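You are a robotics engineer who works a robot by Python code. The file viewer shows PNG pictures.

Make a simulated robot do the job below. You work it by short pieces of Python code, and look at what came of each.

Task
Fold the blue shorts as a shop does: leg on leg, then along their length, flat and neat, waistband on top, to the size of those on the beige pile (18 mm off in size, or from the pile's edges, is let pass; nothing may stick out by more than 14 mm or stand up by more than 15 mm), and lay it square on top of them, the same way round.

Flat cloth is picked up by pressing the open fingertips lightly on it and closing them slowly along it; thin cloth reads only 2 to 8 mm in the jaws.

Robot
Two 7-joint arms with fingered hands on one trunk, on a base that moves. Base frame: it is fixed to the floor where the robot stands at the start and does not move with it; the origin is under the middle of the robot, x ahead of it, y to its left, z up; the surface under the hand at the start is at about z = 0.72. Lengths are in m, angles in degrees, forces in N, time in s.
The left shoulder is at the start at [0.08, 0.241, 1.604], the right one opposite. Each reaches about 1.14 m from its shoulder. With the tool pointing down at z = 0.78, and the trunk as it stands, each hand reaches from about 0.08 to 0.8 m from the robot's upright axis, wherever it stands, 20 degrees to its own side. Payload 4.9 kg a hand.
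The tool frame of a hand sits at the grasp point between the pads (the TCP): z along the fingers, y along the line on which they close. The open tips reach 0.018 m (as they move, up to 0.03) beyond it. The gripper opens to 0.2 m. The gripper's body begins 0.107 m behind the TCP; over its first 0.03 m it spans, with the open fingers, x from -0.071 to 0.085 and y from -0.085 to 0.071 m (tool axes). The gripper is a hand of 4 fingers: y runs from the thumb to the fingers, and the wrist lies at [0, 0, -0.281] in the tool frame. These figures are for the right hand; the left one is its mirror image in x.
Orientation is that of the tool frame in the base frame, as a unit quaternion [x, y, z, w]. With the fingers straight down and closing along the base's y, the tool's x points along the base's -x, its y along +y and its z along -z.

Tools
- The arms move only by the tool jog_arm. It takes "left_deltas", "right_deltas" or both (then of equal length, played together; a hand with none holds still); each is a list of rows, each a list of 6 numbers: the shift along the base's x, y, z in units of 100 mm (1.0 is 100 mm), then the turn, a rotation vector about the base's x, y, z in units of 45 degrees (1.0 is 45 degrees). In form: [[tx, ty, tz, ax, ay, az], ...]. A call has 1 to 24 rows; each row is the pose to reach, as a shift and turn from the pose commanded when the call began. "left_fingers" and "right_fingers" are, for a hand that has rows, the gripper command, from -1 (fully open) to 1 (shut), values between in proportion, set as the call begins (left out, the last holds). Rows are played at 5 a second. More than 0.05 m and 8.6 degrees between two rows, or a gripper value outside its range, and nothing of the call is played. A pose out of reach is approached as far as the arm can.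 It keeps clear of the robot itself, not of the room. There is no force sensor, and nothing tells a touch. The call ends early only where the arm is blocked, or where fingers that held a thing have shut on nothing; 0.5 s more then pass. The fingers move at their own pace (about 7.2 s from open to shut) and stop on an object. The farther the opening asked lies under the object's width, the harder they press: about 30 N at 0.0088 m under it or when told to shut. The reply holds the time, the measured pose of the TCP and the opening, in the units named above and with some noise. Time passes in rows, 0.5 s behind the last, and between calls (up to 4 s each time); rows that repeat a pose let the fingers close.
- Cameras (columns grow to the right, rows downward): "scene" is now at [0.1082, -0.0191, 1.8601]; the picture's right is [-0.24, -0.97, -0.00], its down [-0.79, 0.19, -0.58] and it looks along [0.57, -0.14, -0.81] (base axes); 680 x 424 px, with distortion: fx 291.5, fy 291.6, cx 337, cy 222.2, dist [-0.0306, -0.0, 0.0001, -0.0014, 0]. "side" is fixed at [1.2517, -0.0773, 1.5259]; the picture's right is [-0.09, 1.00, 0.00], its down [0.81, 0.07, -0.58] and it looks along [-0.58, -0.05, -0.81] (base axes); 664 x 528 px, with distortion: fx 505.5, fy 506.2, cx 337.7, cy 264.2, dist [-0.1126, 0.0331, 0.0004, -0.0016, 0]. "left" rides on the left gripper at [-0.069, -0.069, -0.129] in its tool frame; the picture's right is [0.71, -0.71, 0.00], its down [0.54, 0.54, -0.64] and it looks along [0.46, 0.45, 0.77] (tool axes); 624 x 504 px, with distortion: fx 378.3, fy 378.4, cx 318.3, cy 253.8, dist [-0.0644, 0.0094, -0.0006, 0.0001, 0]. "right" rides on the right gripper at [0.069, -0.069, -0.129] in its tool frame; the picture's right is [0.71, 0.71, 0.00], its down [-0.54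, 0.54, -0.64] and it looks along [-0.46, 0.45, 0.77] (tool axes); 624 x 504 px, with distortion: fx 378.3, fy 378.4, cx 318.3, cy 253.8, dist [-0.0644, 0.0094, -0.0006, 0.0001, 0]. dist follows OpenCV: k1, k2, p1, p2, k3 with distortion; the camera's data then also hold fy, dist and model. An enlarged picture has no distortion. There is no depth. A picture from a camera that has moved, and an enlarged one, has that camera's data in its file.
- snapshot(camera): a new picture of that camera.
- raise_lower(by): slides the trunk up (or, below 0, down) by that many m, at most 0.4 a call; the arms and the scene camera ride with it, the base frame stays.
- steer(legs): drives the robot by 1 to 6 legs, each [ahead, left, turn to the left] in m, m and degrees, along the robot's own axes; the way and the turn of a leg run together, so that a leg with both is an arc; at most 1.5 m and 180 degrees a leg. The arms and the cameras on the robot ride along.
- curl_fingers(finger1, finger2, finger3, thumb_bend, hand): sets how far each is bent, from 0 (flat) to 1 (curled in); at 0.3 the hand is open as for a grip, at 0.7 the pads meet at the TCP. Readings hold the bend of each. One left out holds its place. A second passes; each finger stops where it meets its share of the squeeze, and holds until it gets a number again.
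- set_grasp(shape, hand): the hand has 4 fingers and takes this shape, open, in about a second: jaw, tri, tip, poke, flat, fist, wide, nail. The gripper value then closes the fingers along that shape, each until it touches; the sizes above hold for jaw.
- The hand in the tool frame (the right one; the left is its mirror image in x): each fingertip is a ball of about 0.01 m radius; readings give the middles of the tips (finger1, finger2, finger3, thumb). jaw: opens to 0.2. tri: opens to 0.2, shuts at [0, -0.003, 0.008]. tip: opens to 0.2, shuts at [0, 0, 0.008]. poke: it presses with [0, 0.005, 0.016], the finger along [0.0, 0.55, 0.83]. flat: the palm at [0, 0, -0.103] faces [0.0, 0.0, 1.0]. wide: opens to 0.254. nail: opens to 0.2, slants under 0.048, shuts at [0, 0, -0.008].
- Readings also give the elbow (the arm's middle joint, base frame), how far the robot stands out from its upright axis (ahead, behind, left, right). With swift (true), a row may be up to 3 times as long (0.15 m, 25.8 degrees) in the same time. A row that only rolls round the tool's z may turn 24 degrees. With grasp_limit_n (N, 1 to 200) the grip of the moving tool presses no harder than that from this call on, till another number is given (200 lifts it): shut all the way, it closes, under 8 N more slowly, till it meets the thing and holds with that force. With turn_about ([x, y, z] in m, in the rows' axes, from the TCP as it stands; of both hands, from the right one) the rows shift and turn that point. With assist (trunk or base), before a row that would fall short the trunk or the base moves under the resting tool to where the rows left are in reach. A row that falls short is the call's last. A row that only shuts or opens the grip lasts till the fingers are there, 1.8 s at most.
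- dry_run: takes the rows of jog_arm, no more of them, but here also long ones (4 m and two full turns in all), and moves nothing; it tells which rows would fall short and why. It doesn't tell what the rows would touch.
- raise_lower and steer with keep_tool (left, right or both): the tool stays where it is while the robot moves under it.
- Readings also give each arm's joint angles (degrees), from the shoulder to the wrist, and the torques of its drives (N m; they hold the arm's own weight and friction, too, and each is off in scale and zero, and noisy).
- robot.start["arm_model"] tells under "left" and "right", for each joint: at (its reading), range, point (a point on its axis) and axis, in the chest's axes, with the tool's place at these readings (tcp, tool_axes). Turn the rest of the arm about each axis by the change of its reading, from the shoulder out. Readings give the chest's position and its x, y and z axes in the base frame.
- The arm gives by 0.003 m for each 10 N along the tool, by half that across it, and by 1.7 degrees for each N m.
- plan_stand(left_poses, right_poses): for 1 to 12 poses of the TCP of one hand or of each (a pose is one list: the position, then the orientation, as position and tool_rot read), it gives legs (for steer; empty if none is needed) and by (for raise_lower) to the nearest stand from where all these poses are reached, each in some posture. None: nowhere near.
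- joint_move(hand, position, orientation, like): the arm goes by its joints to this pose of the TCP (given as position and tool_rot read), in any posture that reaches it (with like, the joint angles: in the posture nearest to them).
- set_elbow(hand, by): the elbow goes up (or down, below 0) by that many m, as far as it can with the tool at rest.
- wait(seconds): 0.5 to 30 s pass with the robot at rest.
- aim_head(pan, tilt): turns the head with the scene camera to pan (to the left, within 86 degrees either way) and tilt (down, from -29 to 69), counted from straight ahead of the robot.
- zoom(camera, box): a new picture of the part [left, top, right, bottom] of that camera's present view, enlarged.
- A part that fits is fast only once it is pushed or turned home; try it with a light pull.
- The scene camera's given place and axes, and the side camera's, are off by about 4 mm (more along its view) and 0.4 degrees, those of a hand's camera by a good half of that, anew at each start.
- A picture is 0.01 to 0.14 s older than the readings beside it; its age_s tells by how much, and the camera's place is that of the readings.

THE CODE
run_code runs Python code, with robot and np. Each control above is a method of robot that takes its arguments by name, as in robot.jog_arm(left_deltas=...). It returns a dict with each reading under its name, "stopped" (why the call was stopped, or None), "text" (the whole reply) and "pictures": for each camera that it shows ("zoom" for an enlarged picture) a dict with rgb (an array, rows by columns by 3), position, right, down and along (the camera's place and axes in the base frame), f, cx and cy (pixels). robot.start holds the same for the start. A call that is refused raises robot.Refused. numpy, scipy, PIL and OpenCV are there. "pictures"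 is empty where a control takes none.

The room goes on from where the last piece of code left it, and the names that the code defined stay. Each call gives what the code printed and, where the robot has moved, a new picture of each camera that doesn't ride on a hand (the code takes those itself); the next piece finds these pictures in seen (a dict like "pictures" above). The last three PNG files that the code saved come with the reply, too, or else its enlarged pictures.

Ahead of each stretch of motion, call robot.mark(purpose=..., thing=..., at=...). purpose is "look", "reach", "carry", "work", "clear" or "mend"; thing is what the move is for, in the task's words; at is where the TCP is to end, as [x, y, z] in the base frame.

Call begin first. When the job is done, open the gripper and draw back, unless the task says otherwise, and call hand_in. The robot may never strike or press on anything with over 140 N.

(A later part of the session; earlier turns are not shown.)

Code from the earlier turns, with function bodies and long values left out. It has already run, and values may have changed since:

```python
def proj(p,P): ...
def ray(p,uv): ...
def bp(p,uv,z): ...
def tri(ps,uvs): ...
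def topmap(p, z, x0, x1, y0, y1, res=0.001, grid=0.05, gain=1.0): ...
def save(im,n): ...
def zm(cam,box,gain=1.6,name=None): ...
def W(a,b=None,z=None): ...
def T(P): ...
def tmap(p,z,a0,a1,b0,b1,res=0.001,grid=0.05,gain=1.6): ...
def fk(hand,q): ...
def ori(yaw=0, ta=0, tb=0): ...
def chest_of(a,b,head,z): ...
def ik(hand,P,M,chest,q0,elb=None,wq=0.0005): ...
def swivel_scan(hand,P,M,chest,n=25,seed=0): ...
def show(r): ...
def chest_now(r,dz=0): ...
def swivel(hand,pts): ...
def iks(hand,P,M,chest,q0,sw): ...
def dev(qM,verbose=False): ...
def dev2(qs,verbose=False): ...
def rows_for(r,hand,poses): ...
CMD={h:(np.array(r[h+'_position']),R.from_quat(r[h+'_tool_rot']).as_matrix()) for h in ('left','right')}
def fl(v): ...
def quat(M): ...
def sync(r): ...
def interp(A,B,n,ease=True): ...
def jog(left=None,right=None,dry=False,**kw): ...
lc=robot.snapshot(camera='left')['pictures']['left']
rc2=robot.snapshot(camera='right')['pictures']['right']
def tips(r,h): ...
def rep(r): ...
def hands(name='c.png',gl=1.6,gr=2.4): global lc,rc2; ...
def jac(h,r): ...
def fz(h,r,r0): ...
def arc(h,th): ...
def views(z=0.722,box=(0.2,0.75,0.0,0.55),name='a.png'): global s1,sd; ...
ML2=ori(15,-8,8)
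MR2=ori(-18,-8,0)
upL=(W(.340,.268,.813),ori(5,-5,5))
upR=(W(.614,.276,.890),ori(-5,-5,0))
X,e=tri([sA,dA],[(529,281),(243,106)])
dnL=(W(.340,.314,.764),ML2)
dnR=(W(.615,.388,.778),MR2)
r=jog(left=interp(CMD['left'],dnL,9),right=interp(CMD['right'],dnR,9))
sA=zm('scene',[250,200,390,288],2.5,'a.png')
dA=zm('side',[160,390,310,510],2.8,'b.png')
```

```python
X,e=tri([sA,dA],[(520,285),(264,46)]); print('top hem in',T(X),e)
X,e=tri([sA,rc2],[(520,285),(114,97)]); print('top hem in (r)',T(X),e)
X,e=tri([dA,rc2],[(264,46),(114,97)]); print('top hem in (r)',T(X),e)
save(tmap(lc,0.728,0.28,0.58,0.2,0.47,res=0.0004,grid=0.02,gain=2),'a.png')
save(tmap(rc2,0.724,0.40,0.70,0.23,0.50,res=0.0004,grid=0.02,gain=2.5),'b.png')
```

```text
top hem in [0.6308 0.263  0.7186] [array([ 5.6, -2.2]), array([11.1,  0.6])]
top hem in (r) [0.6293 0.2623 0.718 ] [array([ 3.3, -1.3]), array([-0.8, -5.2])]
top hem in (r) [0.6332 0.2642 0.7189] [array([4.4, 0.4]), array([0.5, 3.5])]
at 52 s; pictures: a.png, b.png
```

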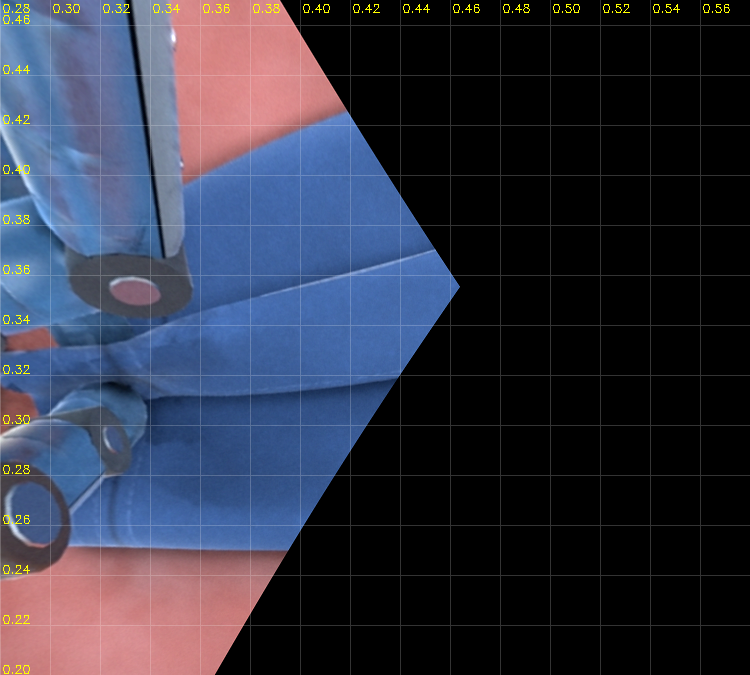

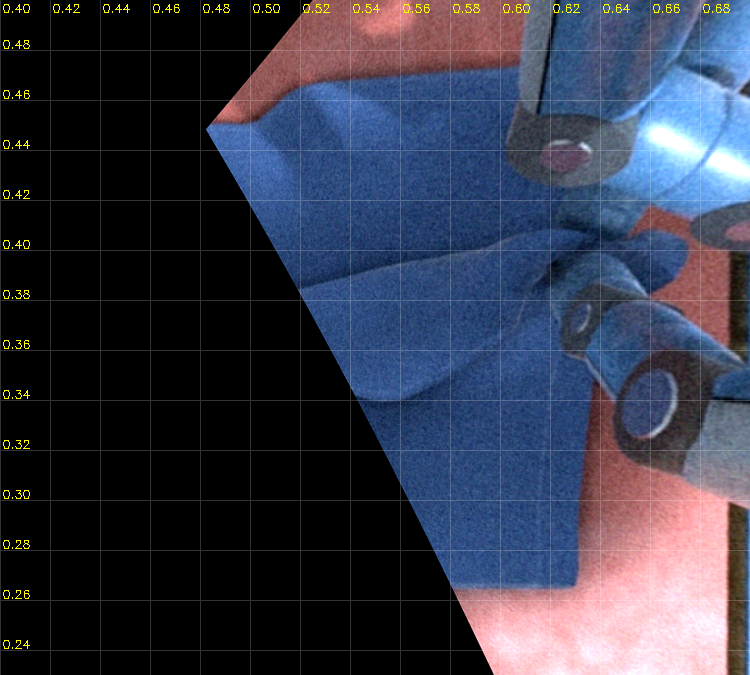

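```python
r=jog(left=[(W(.340,.317,.763),ML2),(W(.340,.320,.760),ML2),(W(.340,.322,.756),ML2),(W(.340,.324,.752),ML2)],
      right=[(W(.616,.392,.777),MR2),(W(.616,.397,.772),MR2),(W(.616,.401,.764),MR2),(W(.616,.404,.756),MR2)]); rep(r)
sA=zm('scene',[250,200,390,288],2.5,'a.png')
dA=zm('side',[160,390,310,510],2.8,'b.png')
hands()
```

```text
left T [0.3395 0.3246 0.7509] dz -0.0011 tq [0.91, 32.94, 13.18, 7.49, -0.27, -0.81, 0.06] bend [1.0, 0.69, 0.1, 0.7] f2/th [-0.0024, 0.0117, 0.0082] [0.0002, -0.0103, 0.0075]
right T [0.6167 0.4041 0.7553] dz -0.0007 tq [1.09, 28.05, 14.48, 4.96, 0.03, -0.37, -0.02] bend [1.0, 0.69, 0.12, 0.7] f2/th [0.0028, 0.0121, 0.0084] [0.0001, -0.0085, 0.0072]
at 54 s; pictures: scene, side, a.png, b.png, c.png
```

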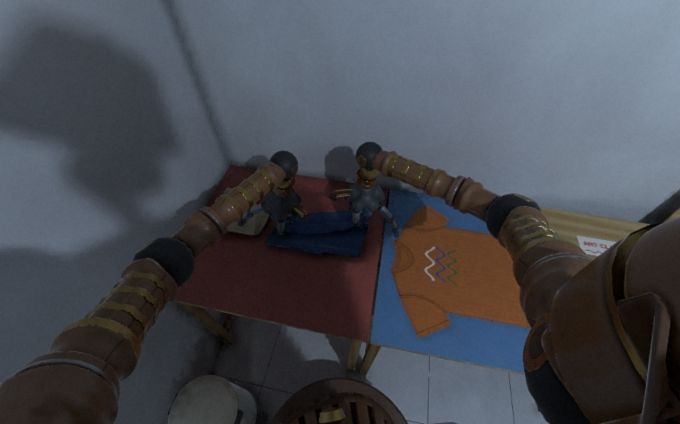

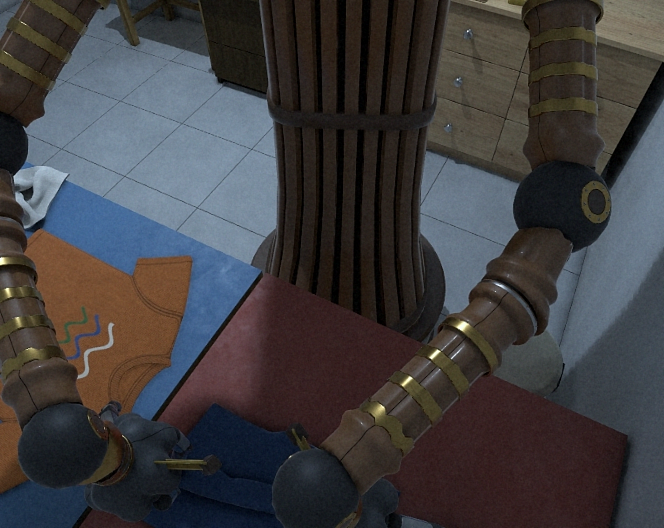

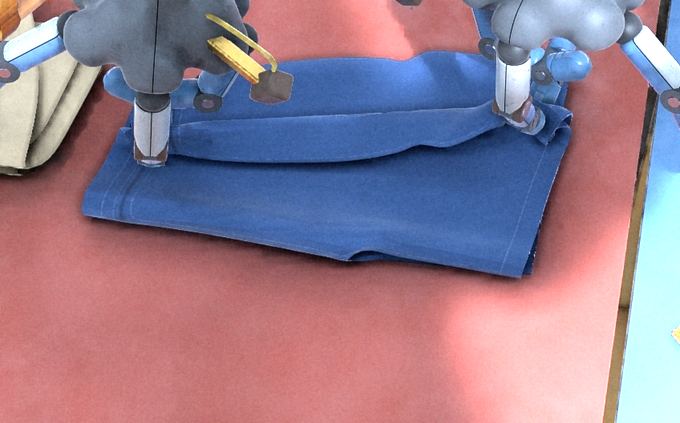

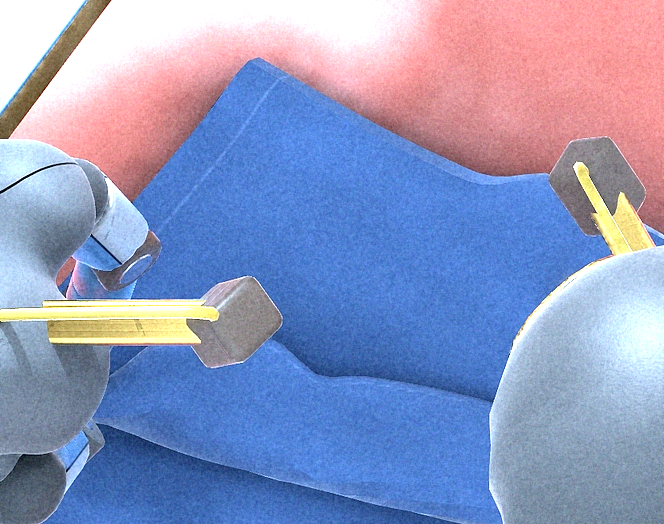

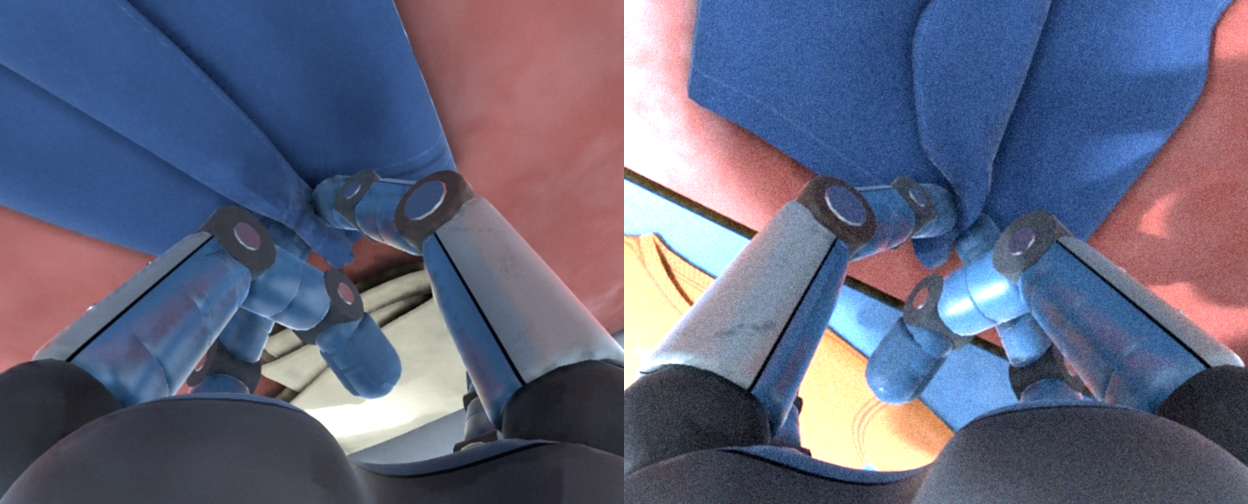

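```python
X,e=tri([sA,dA],[(521,277),(256,58)]); print('top hem in',T(X),e)
r=jog(right=[(W(.617,.407,.755),MR2),(W(.618,.410,.754),MR2)])
robot.mark(purpose='clear',thing='blue shorts',at=fl(CMD['right'][0]))
for h in ('right','left'): r=robot.curl_fingers(hand=h,finger2=0.55,thumb_bend=0.64)
rep(r)
sA=zm('scene',[250,200,390,288],2.5,'a.png')
hands()
```

```text
top hem in [0.6304 0.2689 0.7199] [array([ 5.5, -2.2]), array([10.7,  0.6])]
left T [0.3394 0.3245 0.7509] dz -0.0011 tq [-0.27, 33.05, 13.19, 7.75, -0.11, -0.57, -0.02] bend [1.0, 0.6, 0.1, 0.65] f2/th [-0.0001, 0.0362, 0.0078] [-0.0003, -0.0214, 0.0063]
right T [0.6183 0.4099 0.7534] dz -0.0006 tq [0.16, 27.84, 14.76, 5.64, 0.25, -0.26, 0.01] bend [1.0, 0.55, 0.12, 0.64] f2/th [0.0005, 0.0472, 0.0078] [0.0001, -0.0224, 0.006]
at 59 s; pictures: scene, side, a.png, c.png
```

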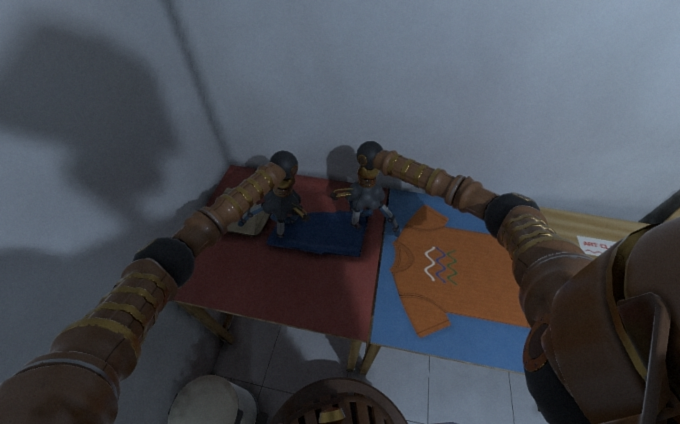

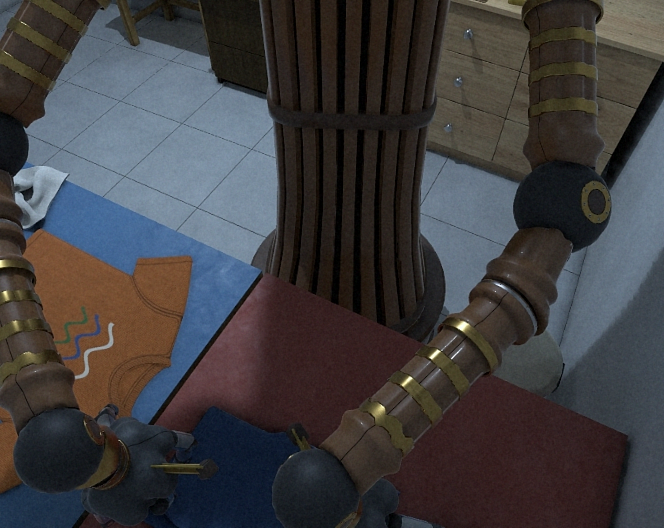

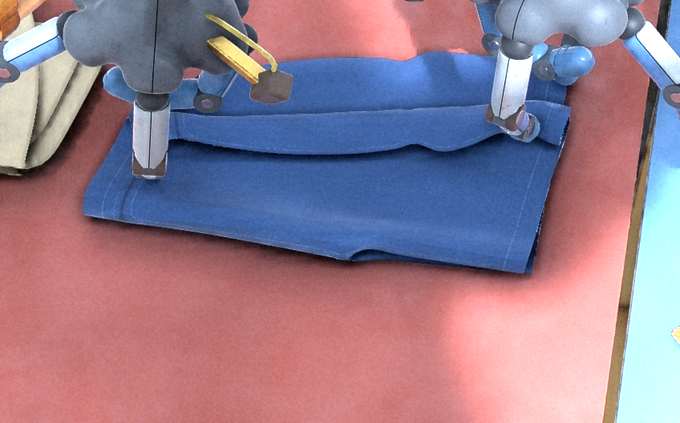

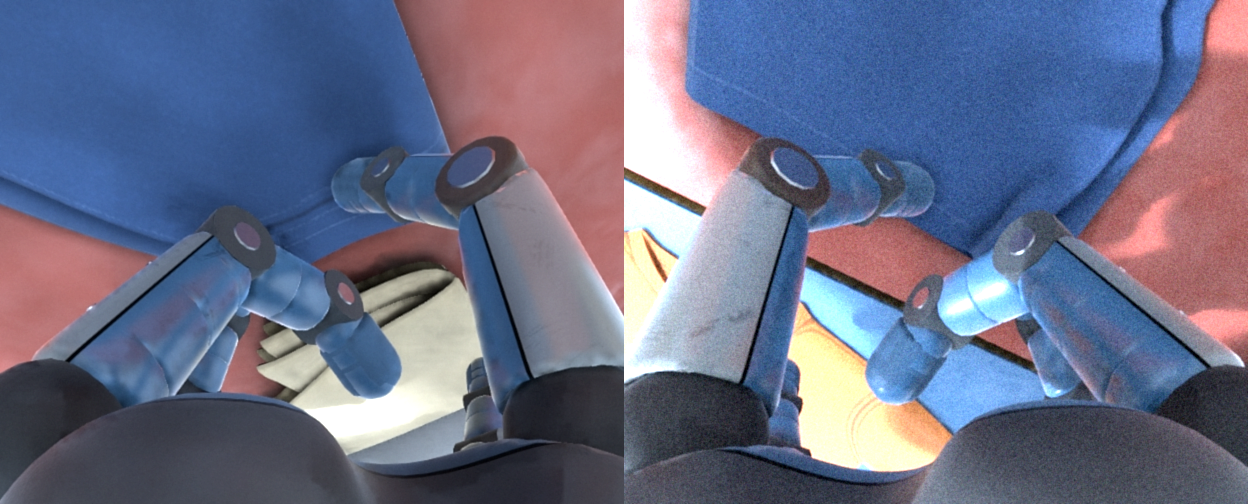

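```python
eL=(W(.345,.335,.84),ori(30,-4,4)); eR=(W(.612,.425,.84),ori(0,-4,0))
robot.mark(purpose='clear',thing='blue shorts',at=fl(eR[0]))
mL=(W(.340,.336,.775),ML2); mR=(W(.618,.422,.777),MR2)
r=jog(left=interp(CMD['left'],mL,3,False)+interp(mL,eL,4),right=interp(CMD['right'],mR,3,False)+interp(mR,eR,4)); rep(r)
sA=zm('scene',[250,190,390,278],2.2,'b.png')
hands(); views()
```

```text
left T [0.3442 0.3354 0.839 ] dz -0.0010 tq [-0.22, 32.75, 14.9, 8.26, -0.03, -0.32, -0.02] bend [1.0, 0.55, 0.1, 0.65] f2/th [-0.0002, 0.0465, 0.0082] [-0.0003, -0.0214, 0.0063]
right T [0.6117 0.4238 0.8401] dz 0.0001 tq [1.17, 29.13, 15.84, 4.15, 0.1, -0.21, 0.07] bend [1.0, 0.55, 0.12, 0.64] f2/th [0.0005, 0.0472, 0.0078] [0.0001, -0.0224, 0.006]
at 61 s; pictures: scene, side, b.png, c.png, a.png
```

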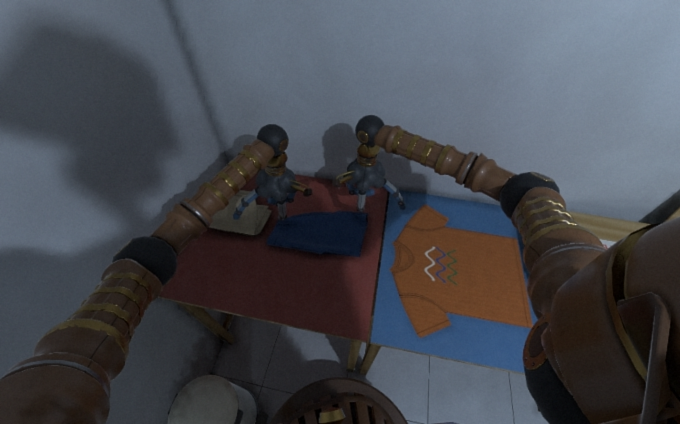

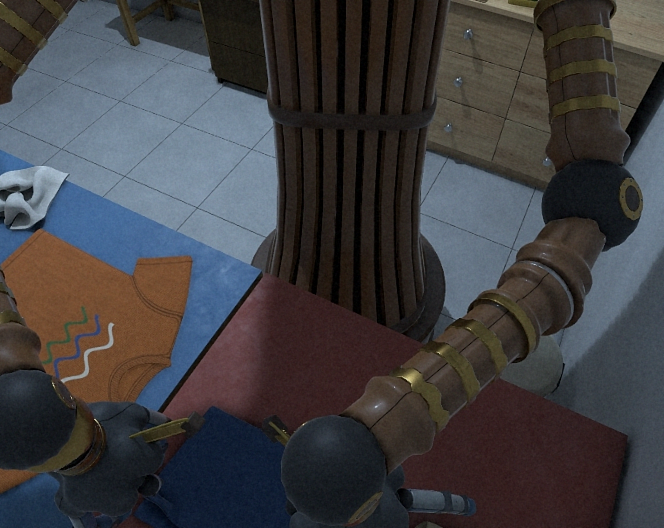

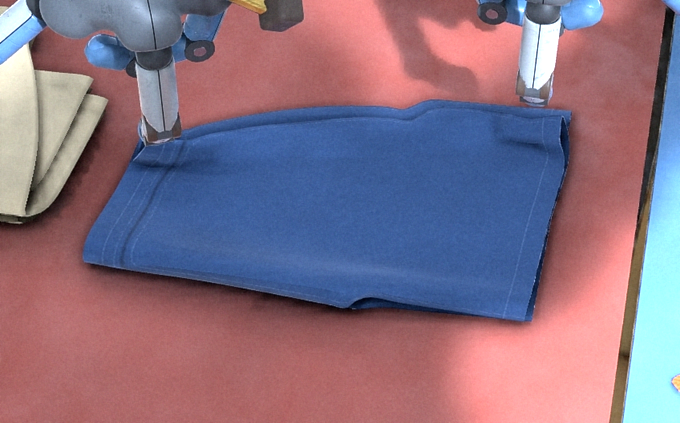

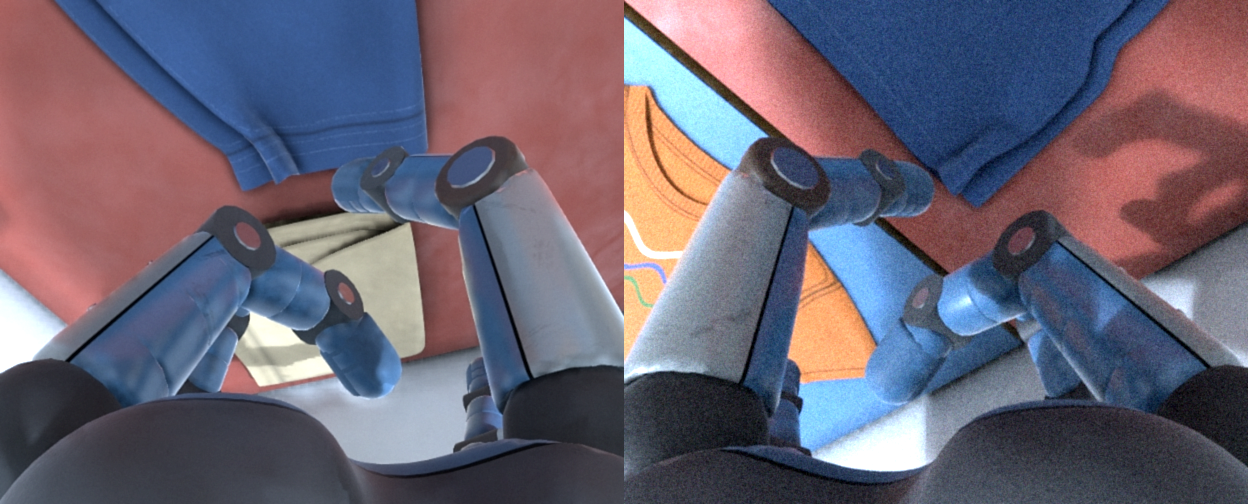

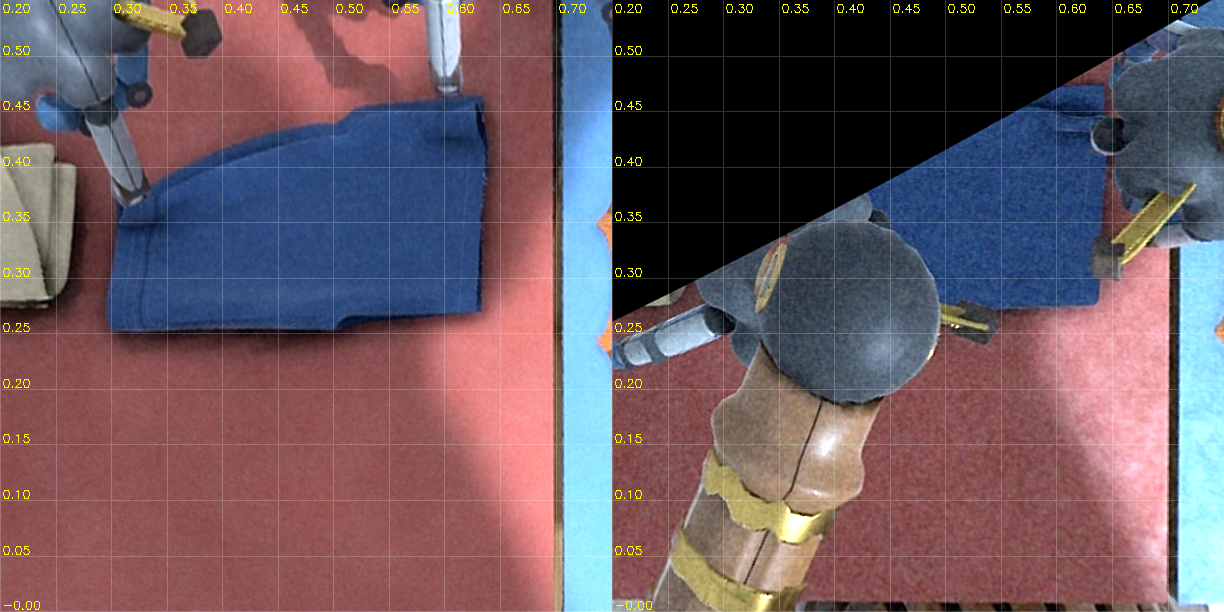

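```python
hL=zm('left',[190,80,350,210],2.0,'a.png')
hR=zm('right',[270,90,430,220],2.8,'b.png')
sB=zm('scene',[335,205,380,235],2.5,'c.png')
```

```text
at 61 s; pictures: a.png, b.png, c.png
```

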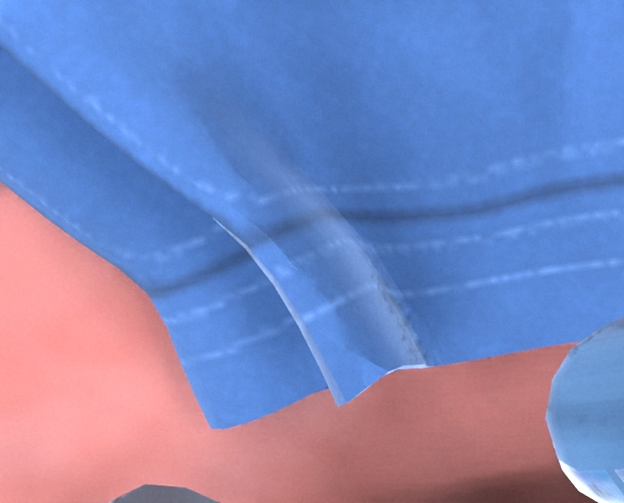

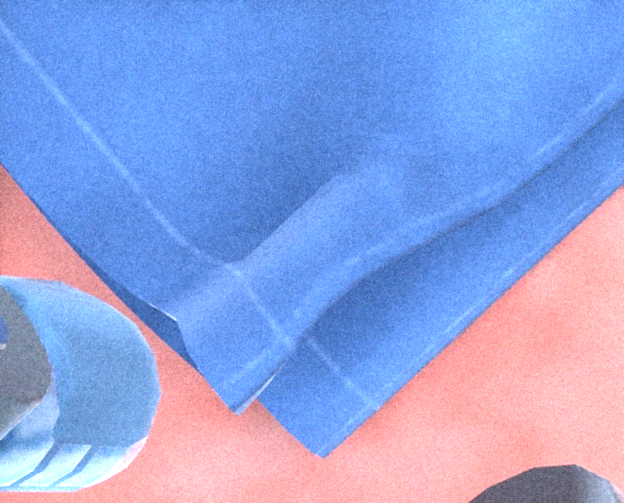

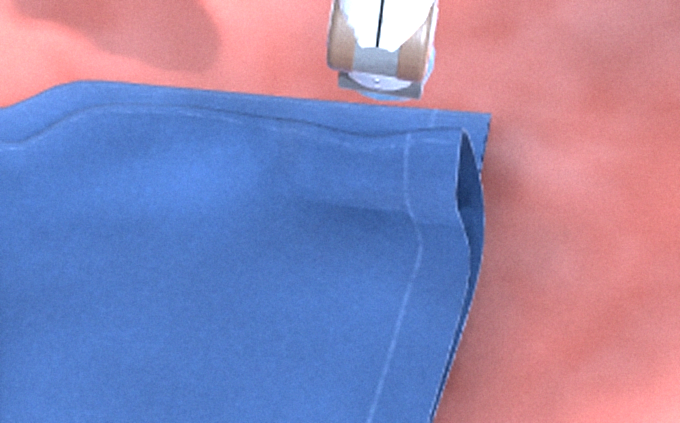

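```python
for n,u1,u2 in (('hem top',(240,412),(463,129)),('kink',(177,320),(456,207)),('hem bot',(322,457),(490,114))):
    X,e=tri([hR,sB],[u1,u2]); print(n,T(X),e)
sC=zm('scene',[260,208,305,238],2.5,'c.png')
print(T(bp(hL,[(213,428)],0.722)))
save(tmap(lc,0.726,0.28,0.52,0.22,0.46,res=0.0004,grid=0.02,gain=2),'a.png')
save(tmap(rc2,0.724,0.44,0.68,0.28,0.52,res=0.0004,grid=0.02,gain=2.5),'b.png')
```

```text
hem top [0.6307 0.4488 0.7379] [array([  0.2, -17.8]), array([ 8.7, -8.2])]
kink [0.6321 0.4329 0.7231] [array([  1.2, -14.3]), array([ 7.7, -5.9])]
hem bot [0.6365 0.4786 0.7087] [array([ -0.5, -17.6]), array([ 9. , -9.6])]
[[0.3061 0.3933 0.722 ]]
at 61 s; pictures: c.png, a.png, b.png
```

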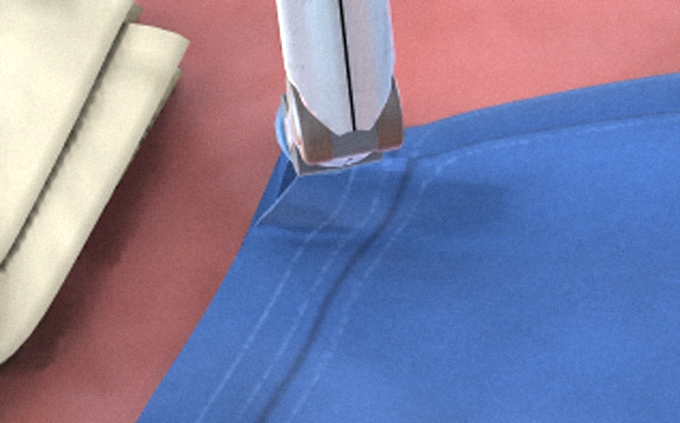

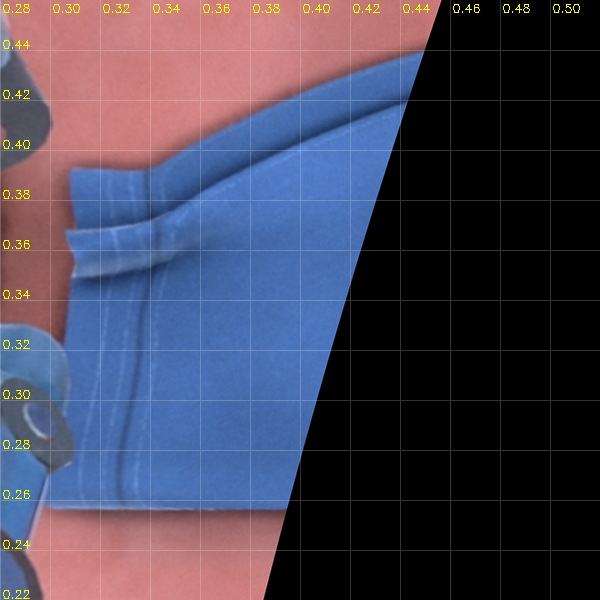

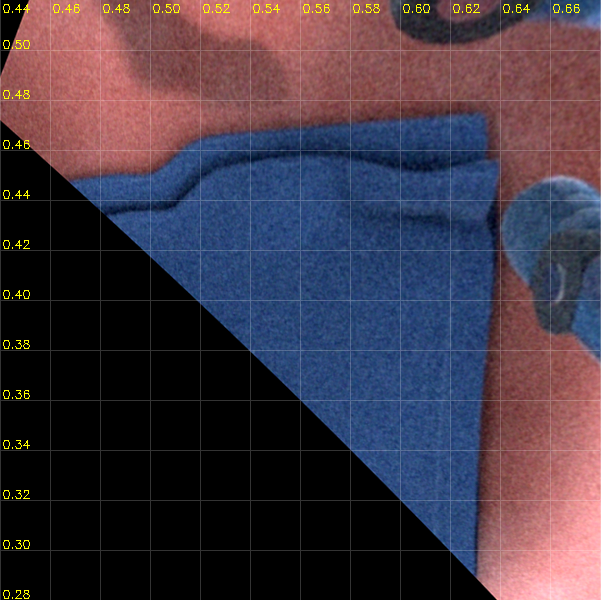

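```python
ML3=ori(10,0,9); MR3=ori(-5,0,0)
pL=(W(.327,.351,.750),ML3); pR=(W(.620,.432,.752),MR3)
robot.mark(purpose='mend',thing='blue shorts',at=fl(pR[0]))
hL0,hR0=hL,hR
r=jog(left=interp(CMD['left'],pL,6),right=interp(CMD['right'],pR,6)); rep(r)
hands(); sA=zm('scene',[250,190,390,278],2.2,'b.png')
print(T(tips(r,'left')),T(tips(r,'right')))
```

```text
left T [0.3262 0.3514 0.7489] dz -0.0011 tq [0.46, 32.29, 13.98, 7.91, -0.29, -0.4, 0.05] bend [1.0, 0.55, 0.1, 0.65] f2/th [-0.0002, 0.0465, 0.0082] [-0.0003, -0.0214, 0.0063]
right T [0.6199 0.4315 0.7518] dz -0.0002 tq [1.42, 27.77, 15.3, 5.4, -0.08, 0.08, -0.02] bend [1.0, 0.55, 0.12, 0.64] f2/th [0.0005, 0.0472, 0.0078] [0.0001, -0.0224, 0.006]
[[0.3099 0.348  0.8085]
 [0.3173 0.3972 0.7417]
 [0.1929 0.3278 0.7794]
 [0.3291 0.3303 0.7422]] [[0.6448 0.4298 0.8111]
 [0.6233 0.4786 0.7438]
 [0.7552 0.421  0.7604]
 [0.618  0.4092 0.7459]]
at 63 s; pictures: scene, side, c.png, b.png
```

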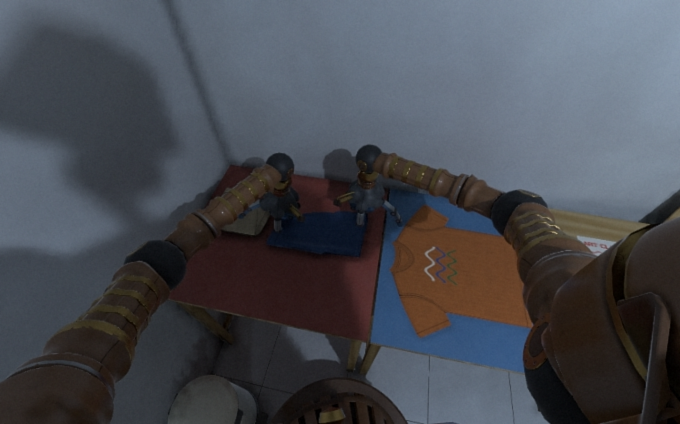

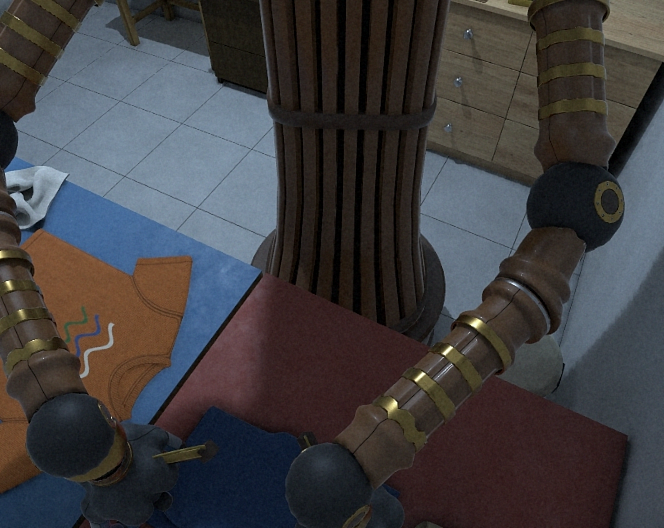

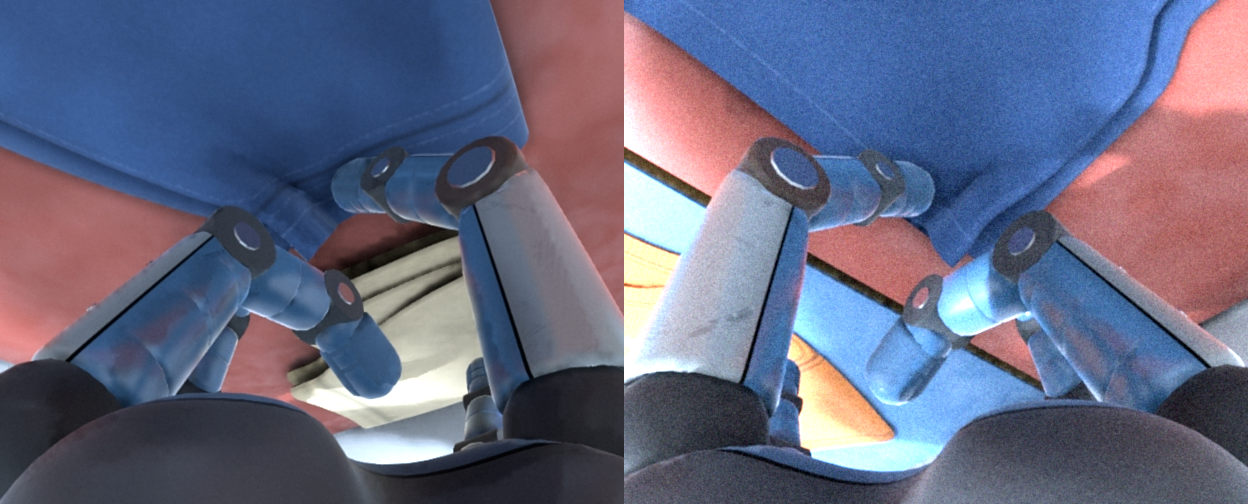

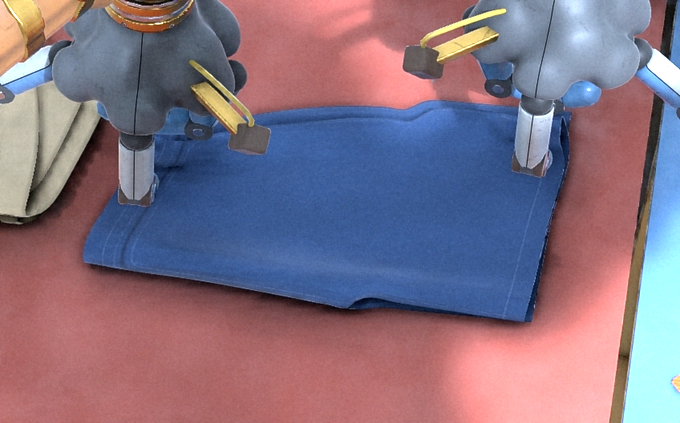

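```python
hL=zm('left',[220,150,380,280],2.0,'a.png')
hR=zm('right',[260,150,420,280],2.8,'b.png')
print(T(tri([hL0,lc],[(341,405),(309,259)])[0]),T(tri([hR0,rc2],[(240,412),(327,264)])[0]))
```

```text
[0.3222 0.3608 0.7547] [0.629  0.446  0.7504]
at 63 s; pictures: a.png, b.png
```

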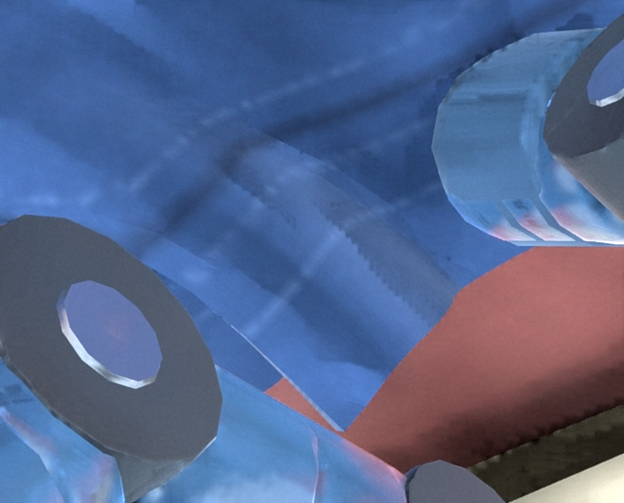

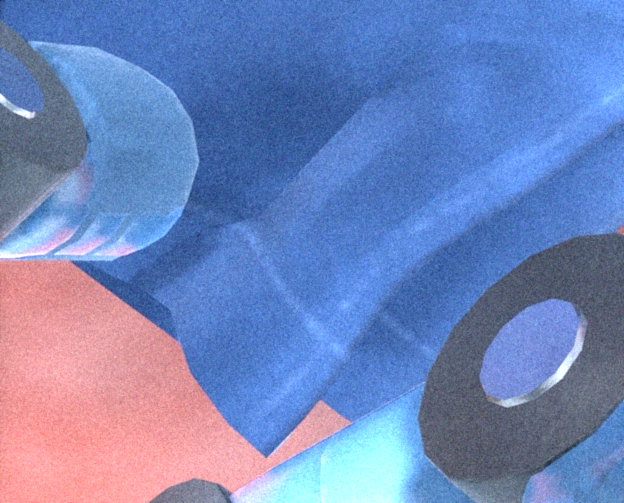

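```python
r=jog(left=[(W(.333,.352,.749),ML3)],right=[(W(.616,.432,.751),MR3)])
for h in ('right','left'): r=robot.curl_fingers(hand=h,finger2=0.66,thumb_bend=0.68)
hands('a.png')
for h in ('right','left'): r=robot.curl_fingers(hand=h,finger2=0.705,thumb_bend=0.705)
rep(r); hands()
```

```text
left T [0.3325 0.3528 0.7478] dz -0.0012 tq [0.04, 32.71, 14.14, 7.74, -0.22, -0.29, -0.01] bend [1.0, 0.68, 0.1, 0.7] f2/th [-0.0005, 0.0118, 0.0091] [0.0, -0.0089, 0.0074]
right T [0.6161 0.4311 0.7506] dz -0.0004 tq [1.16, 27.77, 14.68, 5.05, 0.06, -0.03, 0.06] bend [1.0, 0.69, 0.12, 0.7] f2/th [-0.0004, 0.0112, 0.0077] [0.0006, -0.0088, 0.0086]
at 69 s; pictures: scene, side, a.png, c.png
```

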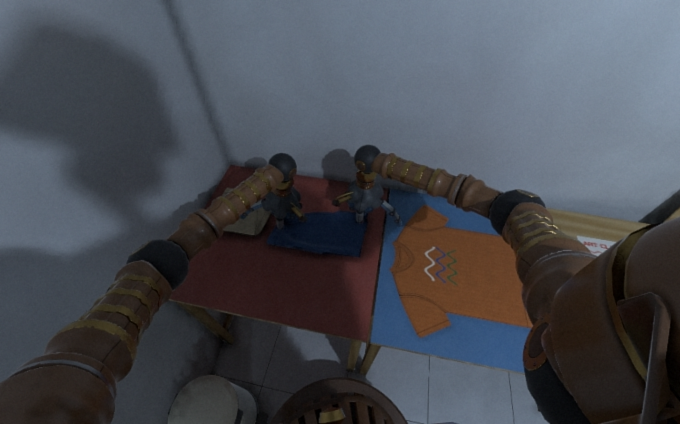

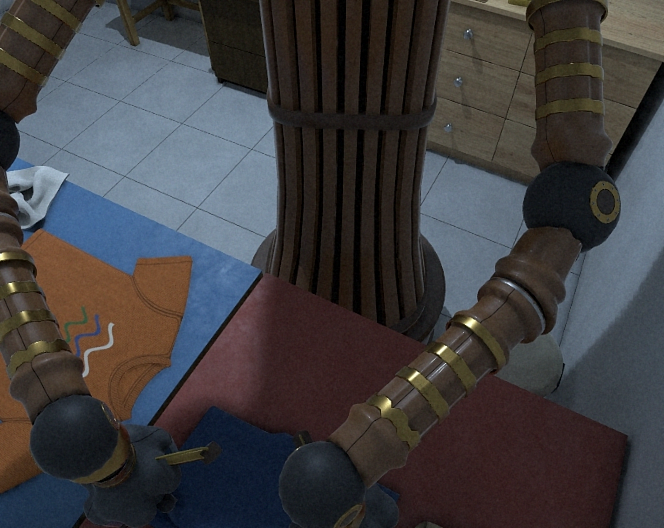

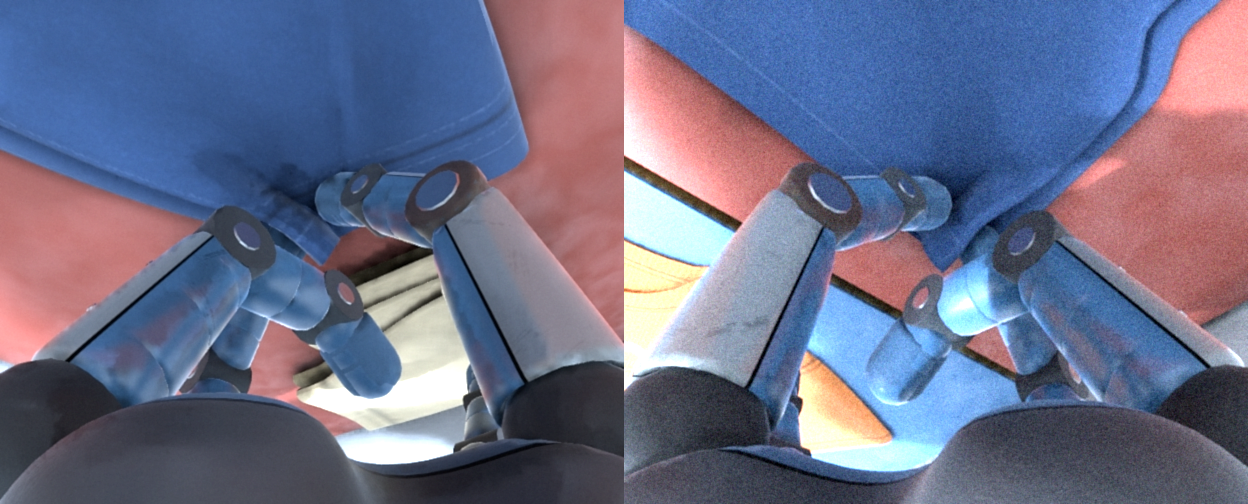

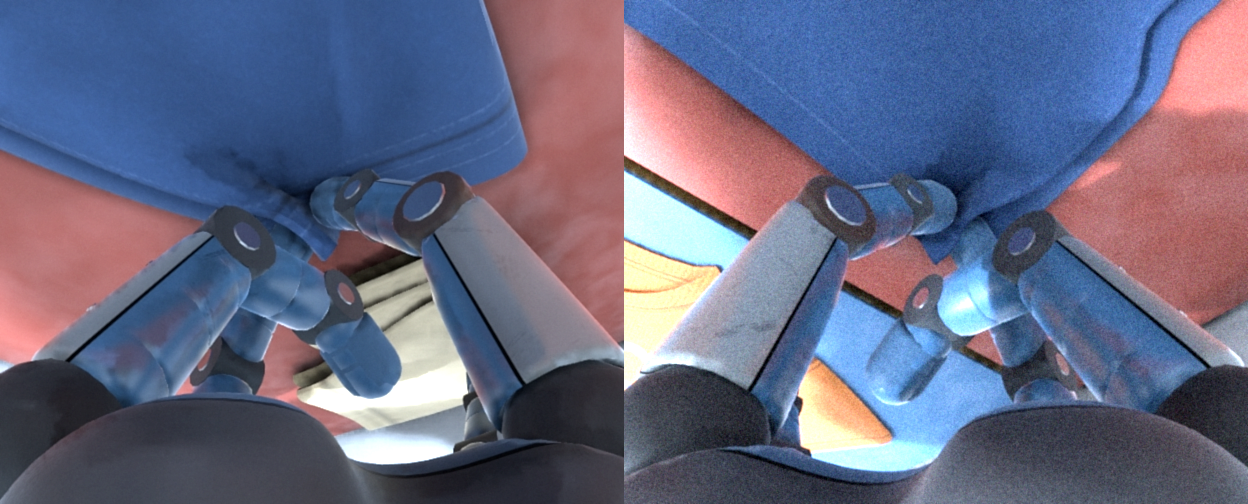

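```python
r=jog(left=interp(CMD['left'],(W(.333,.369,.749),ML3),4),right=interp(CMD['right'],(W(.616,.442,.750),MR3),4)); rep(r)
hands(); sA=zm('scene',[250,190,390,278],2.2,'b.png')
save(np.hstack([tmap(lc,0.726,0.28,0.52,0.22,0.46,res=0.0004,grid=0.02,gain=2),tmap(rc2,0.726,0.44,0.68,0.26,0.50,res=0.0004,grid=0.02,gain=2.5)]),'a.png')
```

```text
left T [0.3329 0.3696 0.7477] dz -0.0013 tq [-0.19, 33.65, 13.45, 7.41, -0.28, -0.11, 0.07] bend [1.0, 0.68, 0.1, 0.7] f2/th [-0.0005, 0.0118, 0.0091] [0.0, -0.0089, 0.0074]
right T [0.6156 0.4411 0.7497] dz -0.0003 tq [1.03, 28.12, 14.19, 5.28, -0.13, 0.02, 0.02] bend [1.0, 0.69, 0.12, 0.7] f2/th [-0.0004, 0.0112, 0.0077] [0.0006, -0.0088, 0.0086]
at 70 s; pictures: scene, side, c.png, b.png, a.png
```

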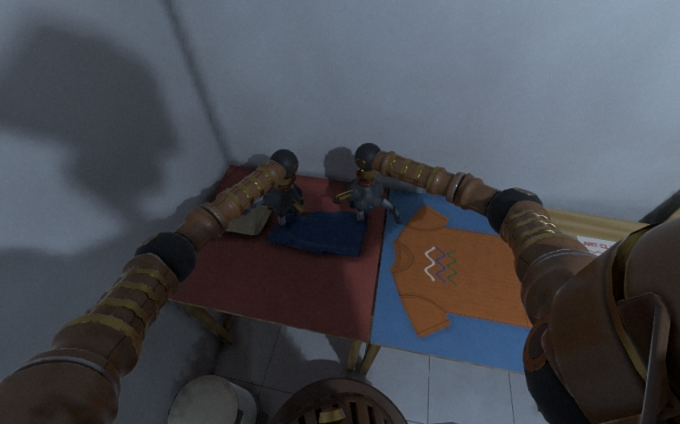

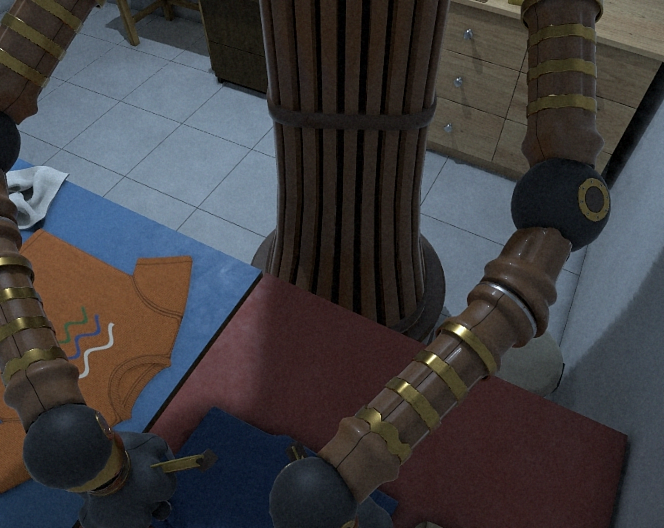

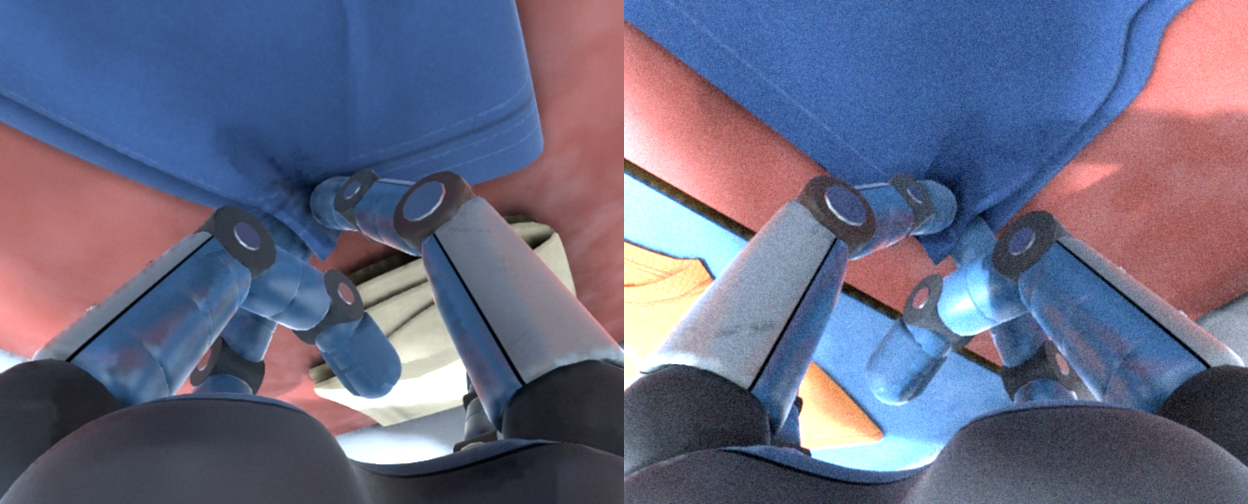

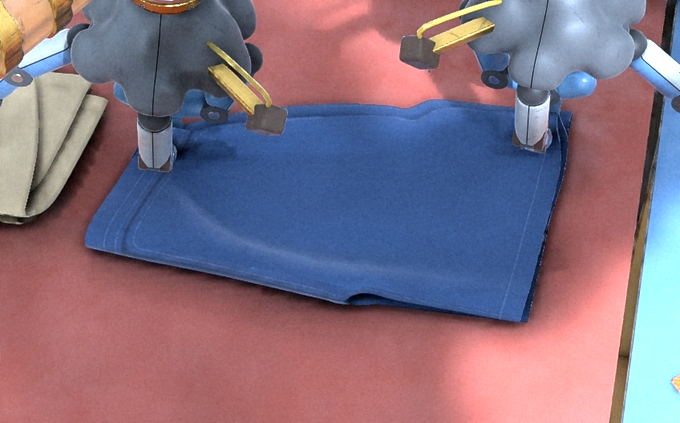

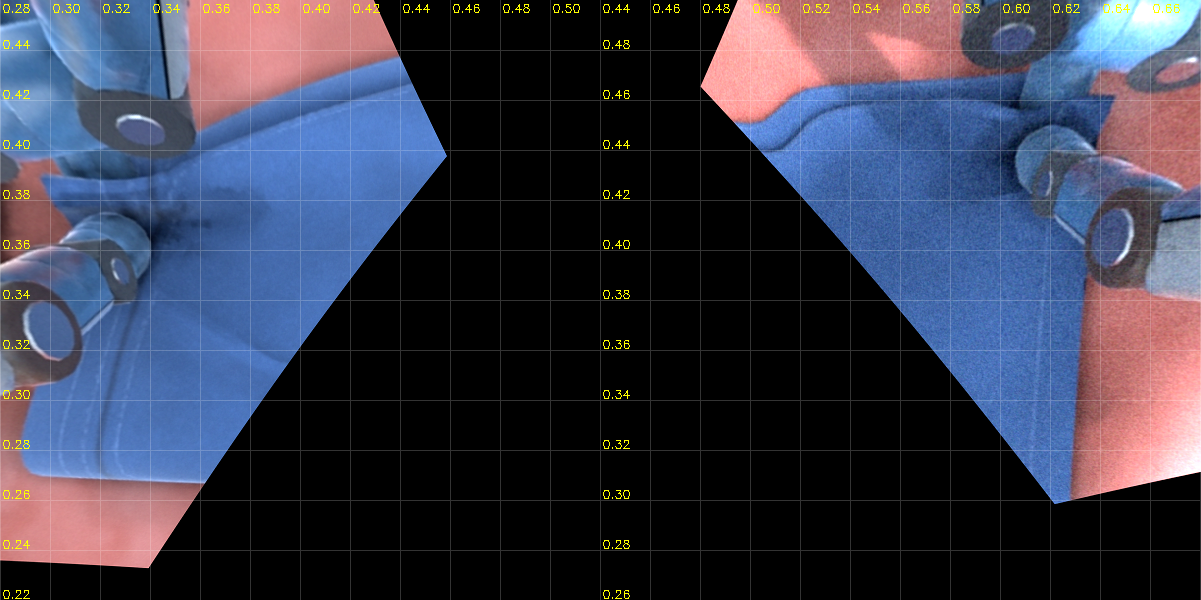

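```python
robot.mark(purpose='work',thing='blue shorts',at=fl(W(.616,.462,.74)))
for h in ('right','left'): r=robot.curl_fingers(hand=h,finger2=0.61,thumb_bend=0.70)
r0=r
r=jog(left=[(W(.333,b,z),ML3) for b,z in ((.375,.749),(.381,.748),(.386,.746),(.388,.743),(.388,.740))],
      right=[(W(.616,b,z),MR3) for b,z in ((.448,.750),(.454,.749),(.459,.746),(.461,.743),(.461,.7395))]); rep(r)
print([fz(h,r,r0) for h in ('left','right')])
hands(); sA=zm('scene',[250,190,390,278],2.2,'b.png')
```

```text
left T [0.3322 0.3888 0.7412] dz 0.0012 tq [-1.05, 32.29, 10.79, 6.02, -0.07, 0.44, -0.05] bend [1.0, 0.61, 0.1, 0.72] f2/th [0.0001, 0.032, 0.0082] [0.0002, -0.0064, 0.0065]
right T [0.6157 0.4599 0.741 ] dz 0.0015 tq [1.07, 28.28, 13.48, 3.44, -0.19, 0.11, 0.03] bend [1.0, 0.61, 0.12, 0.71] f2/th [0.0004, 0.032, 0.0079] [0.0009, -0.0066, 0.0049]
[3.1210961517055105, 0.4416441796634206]
at 74 s; pictures: scene, side, c.png, b.png
```

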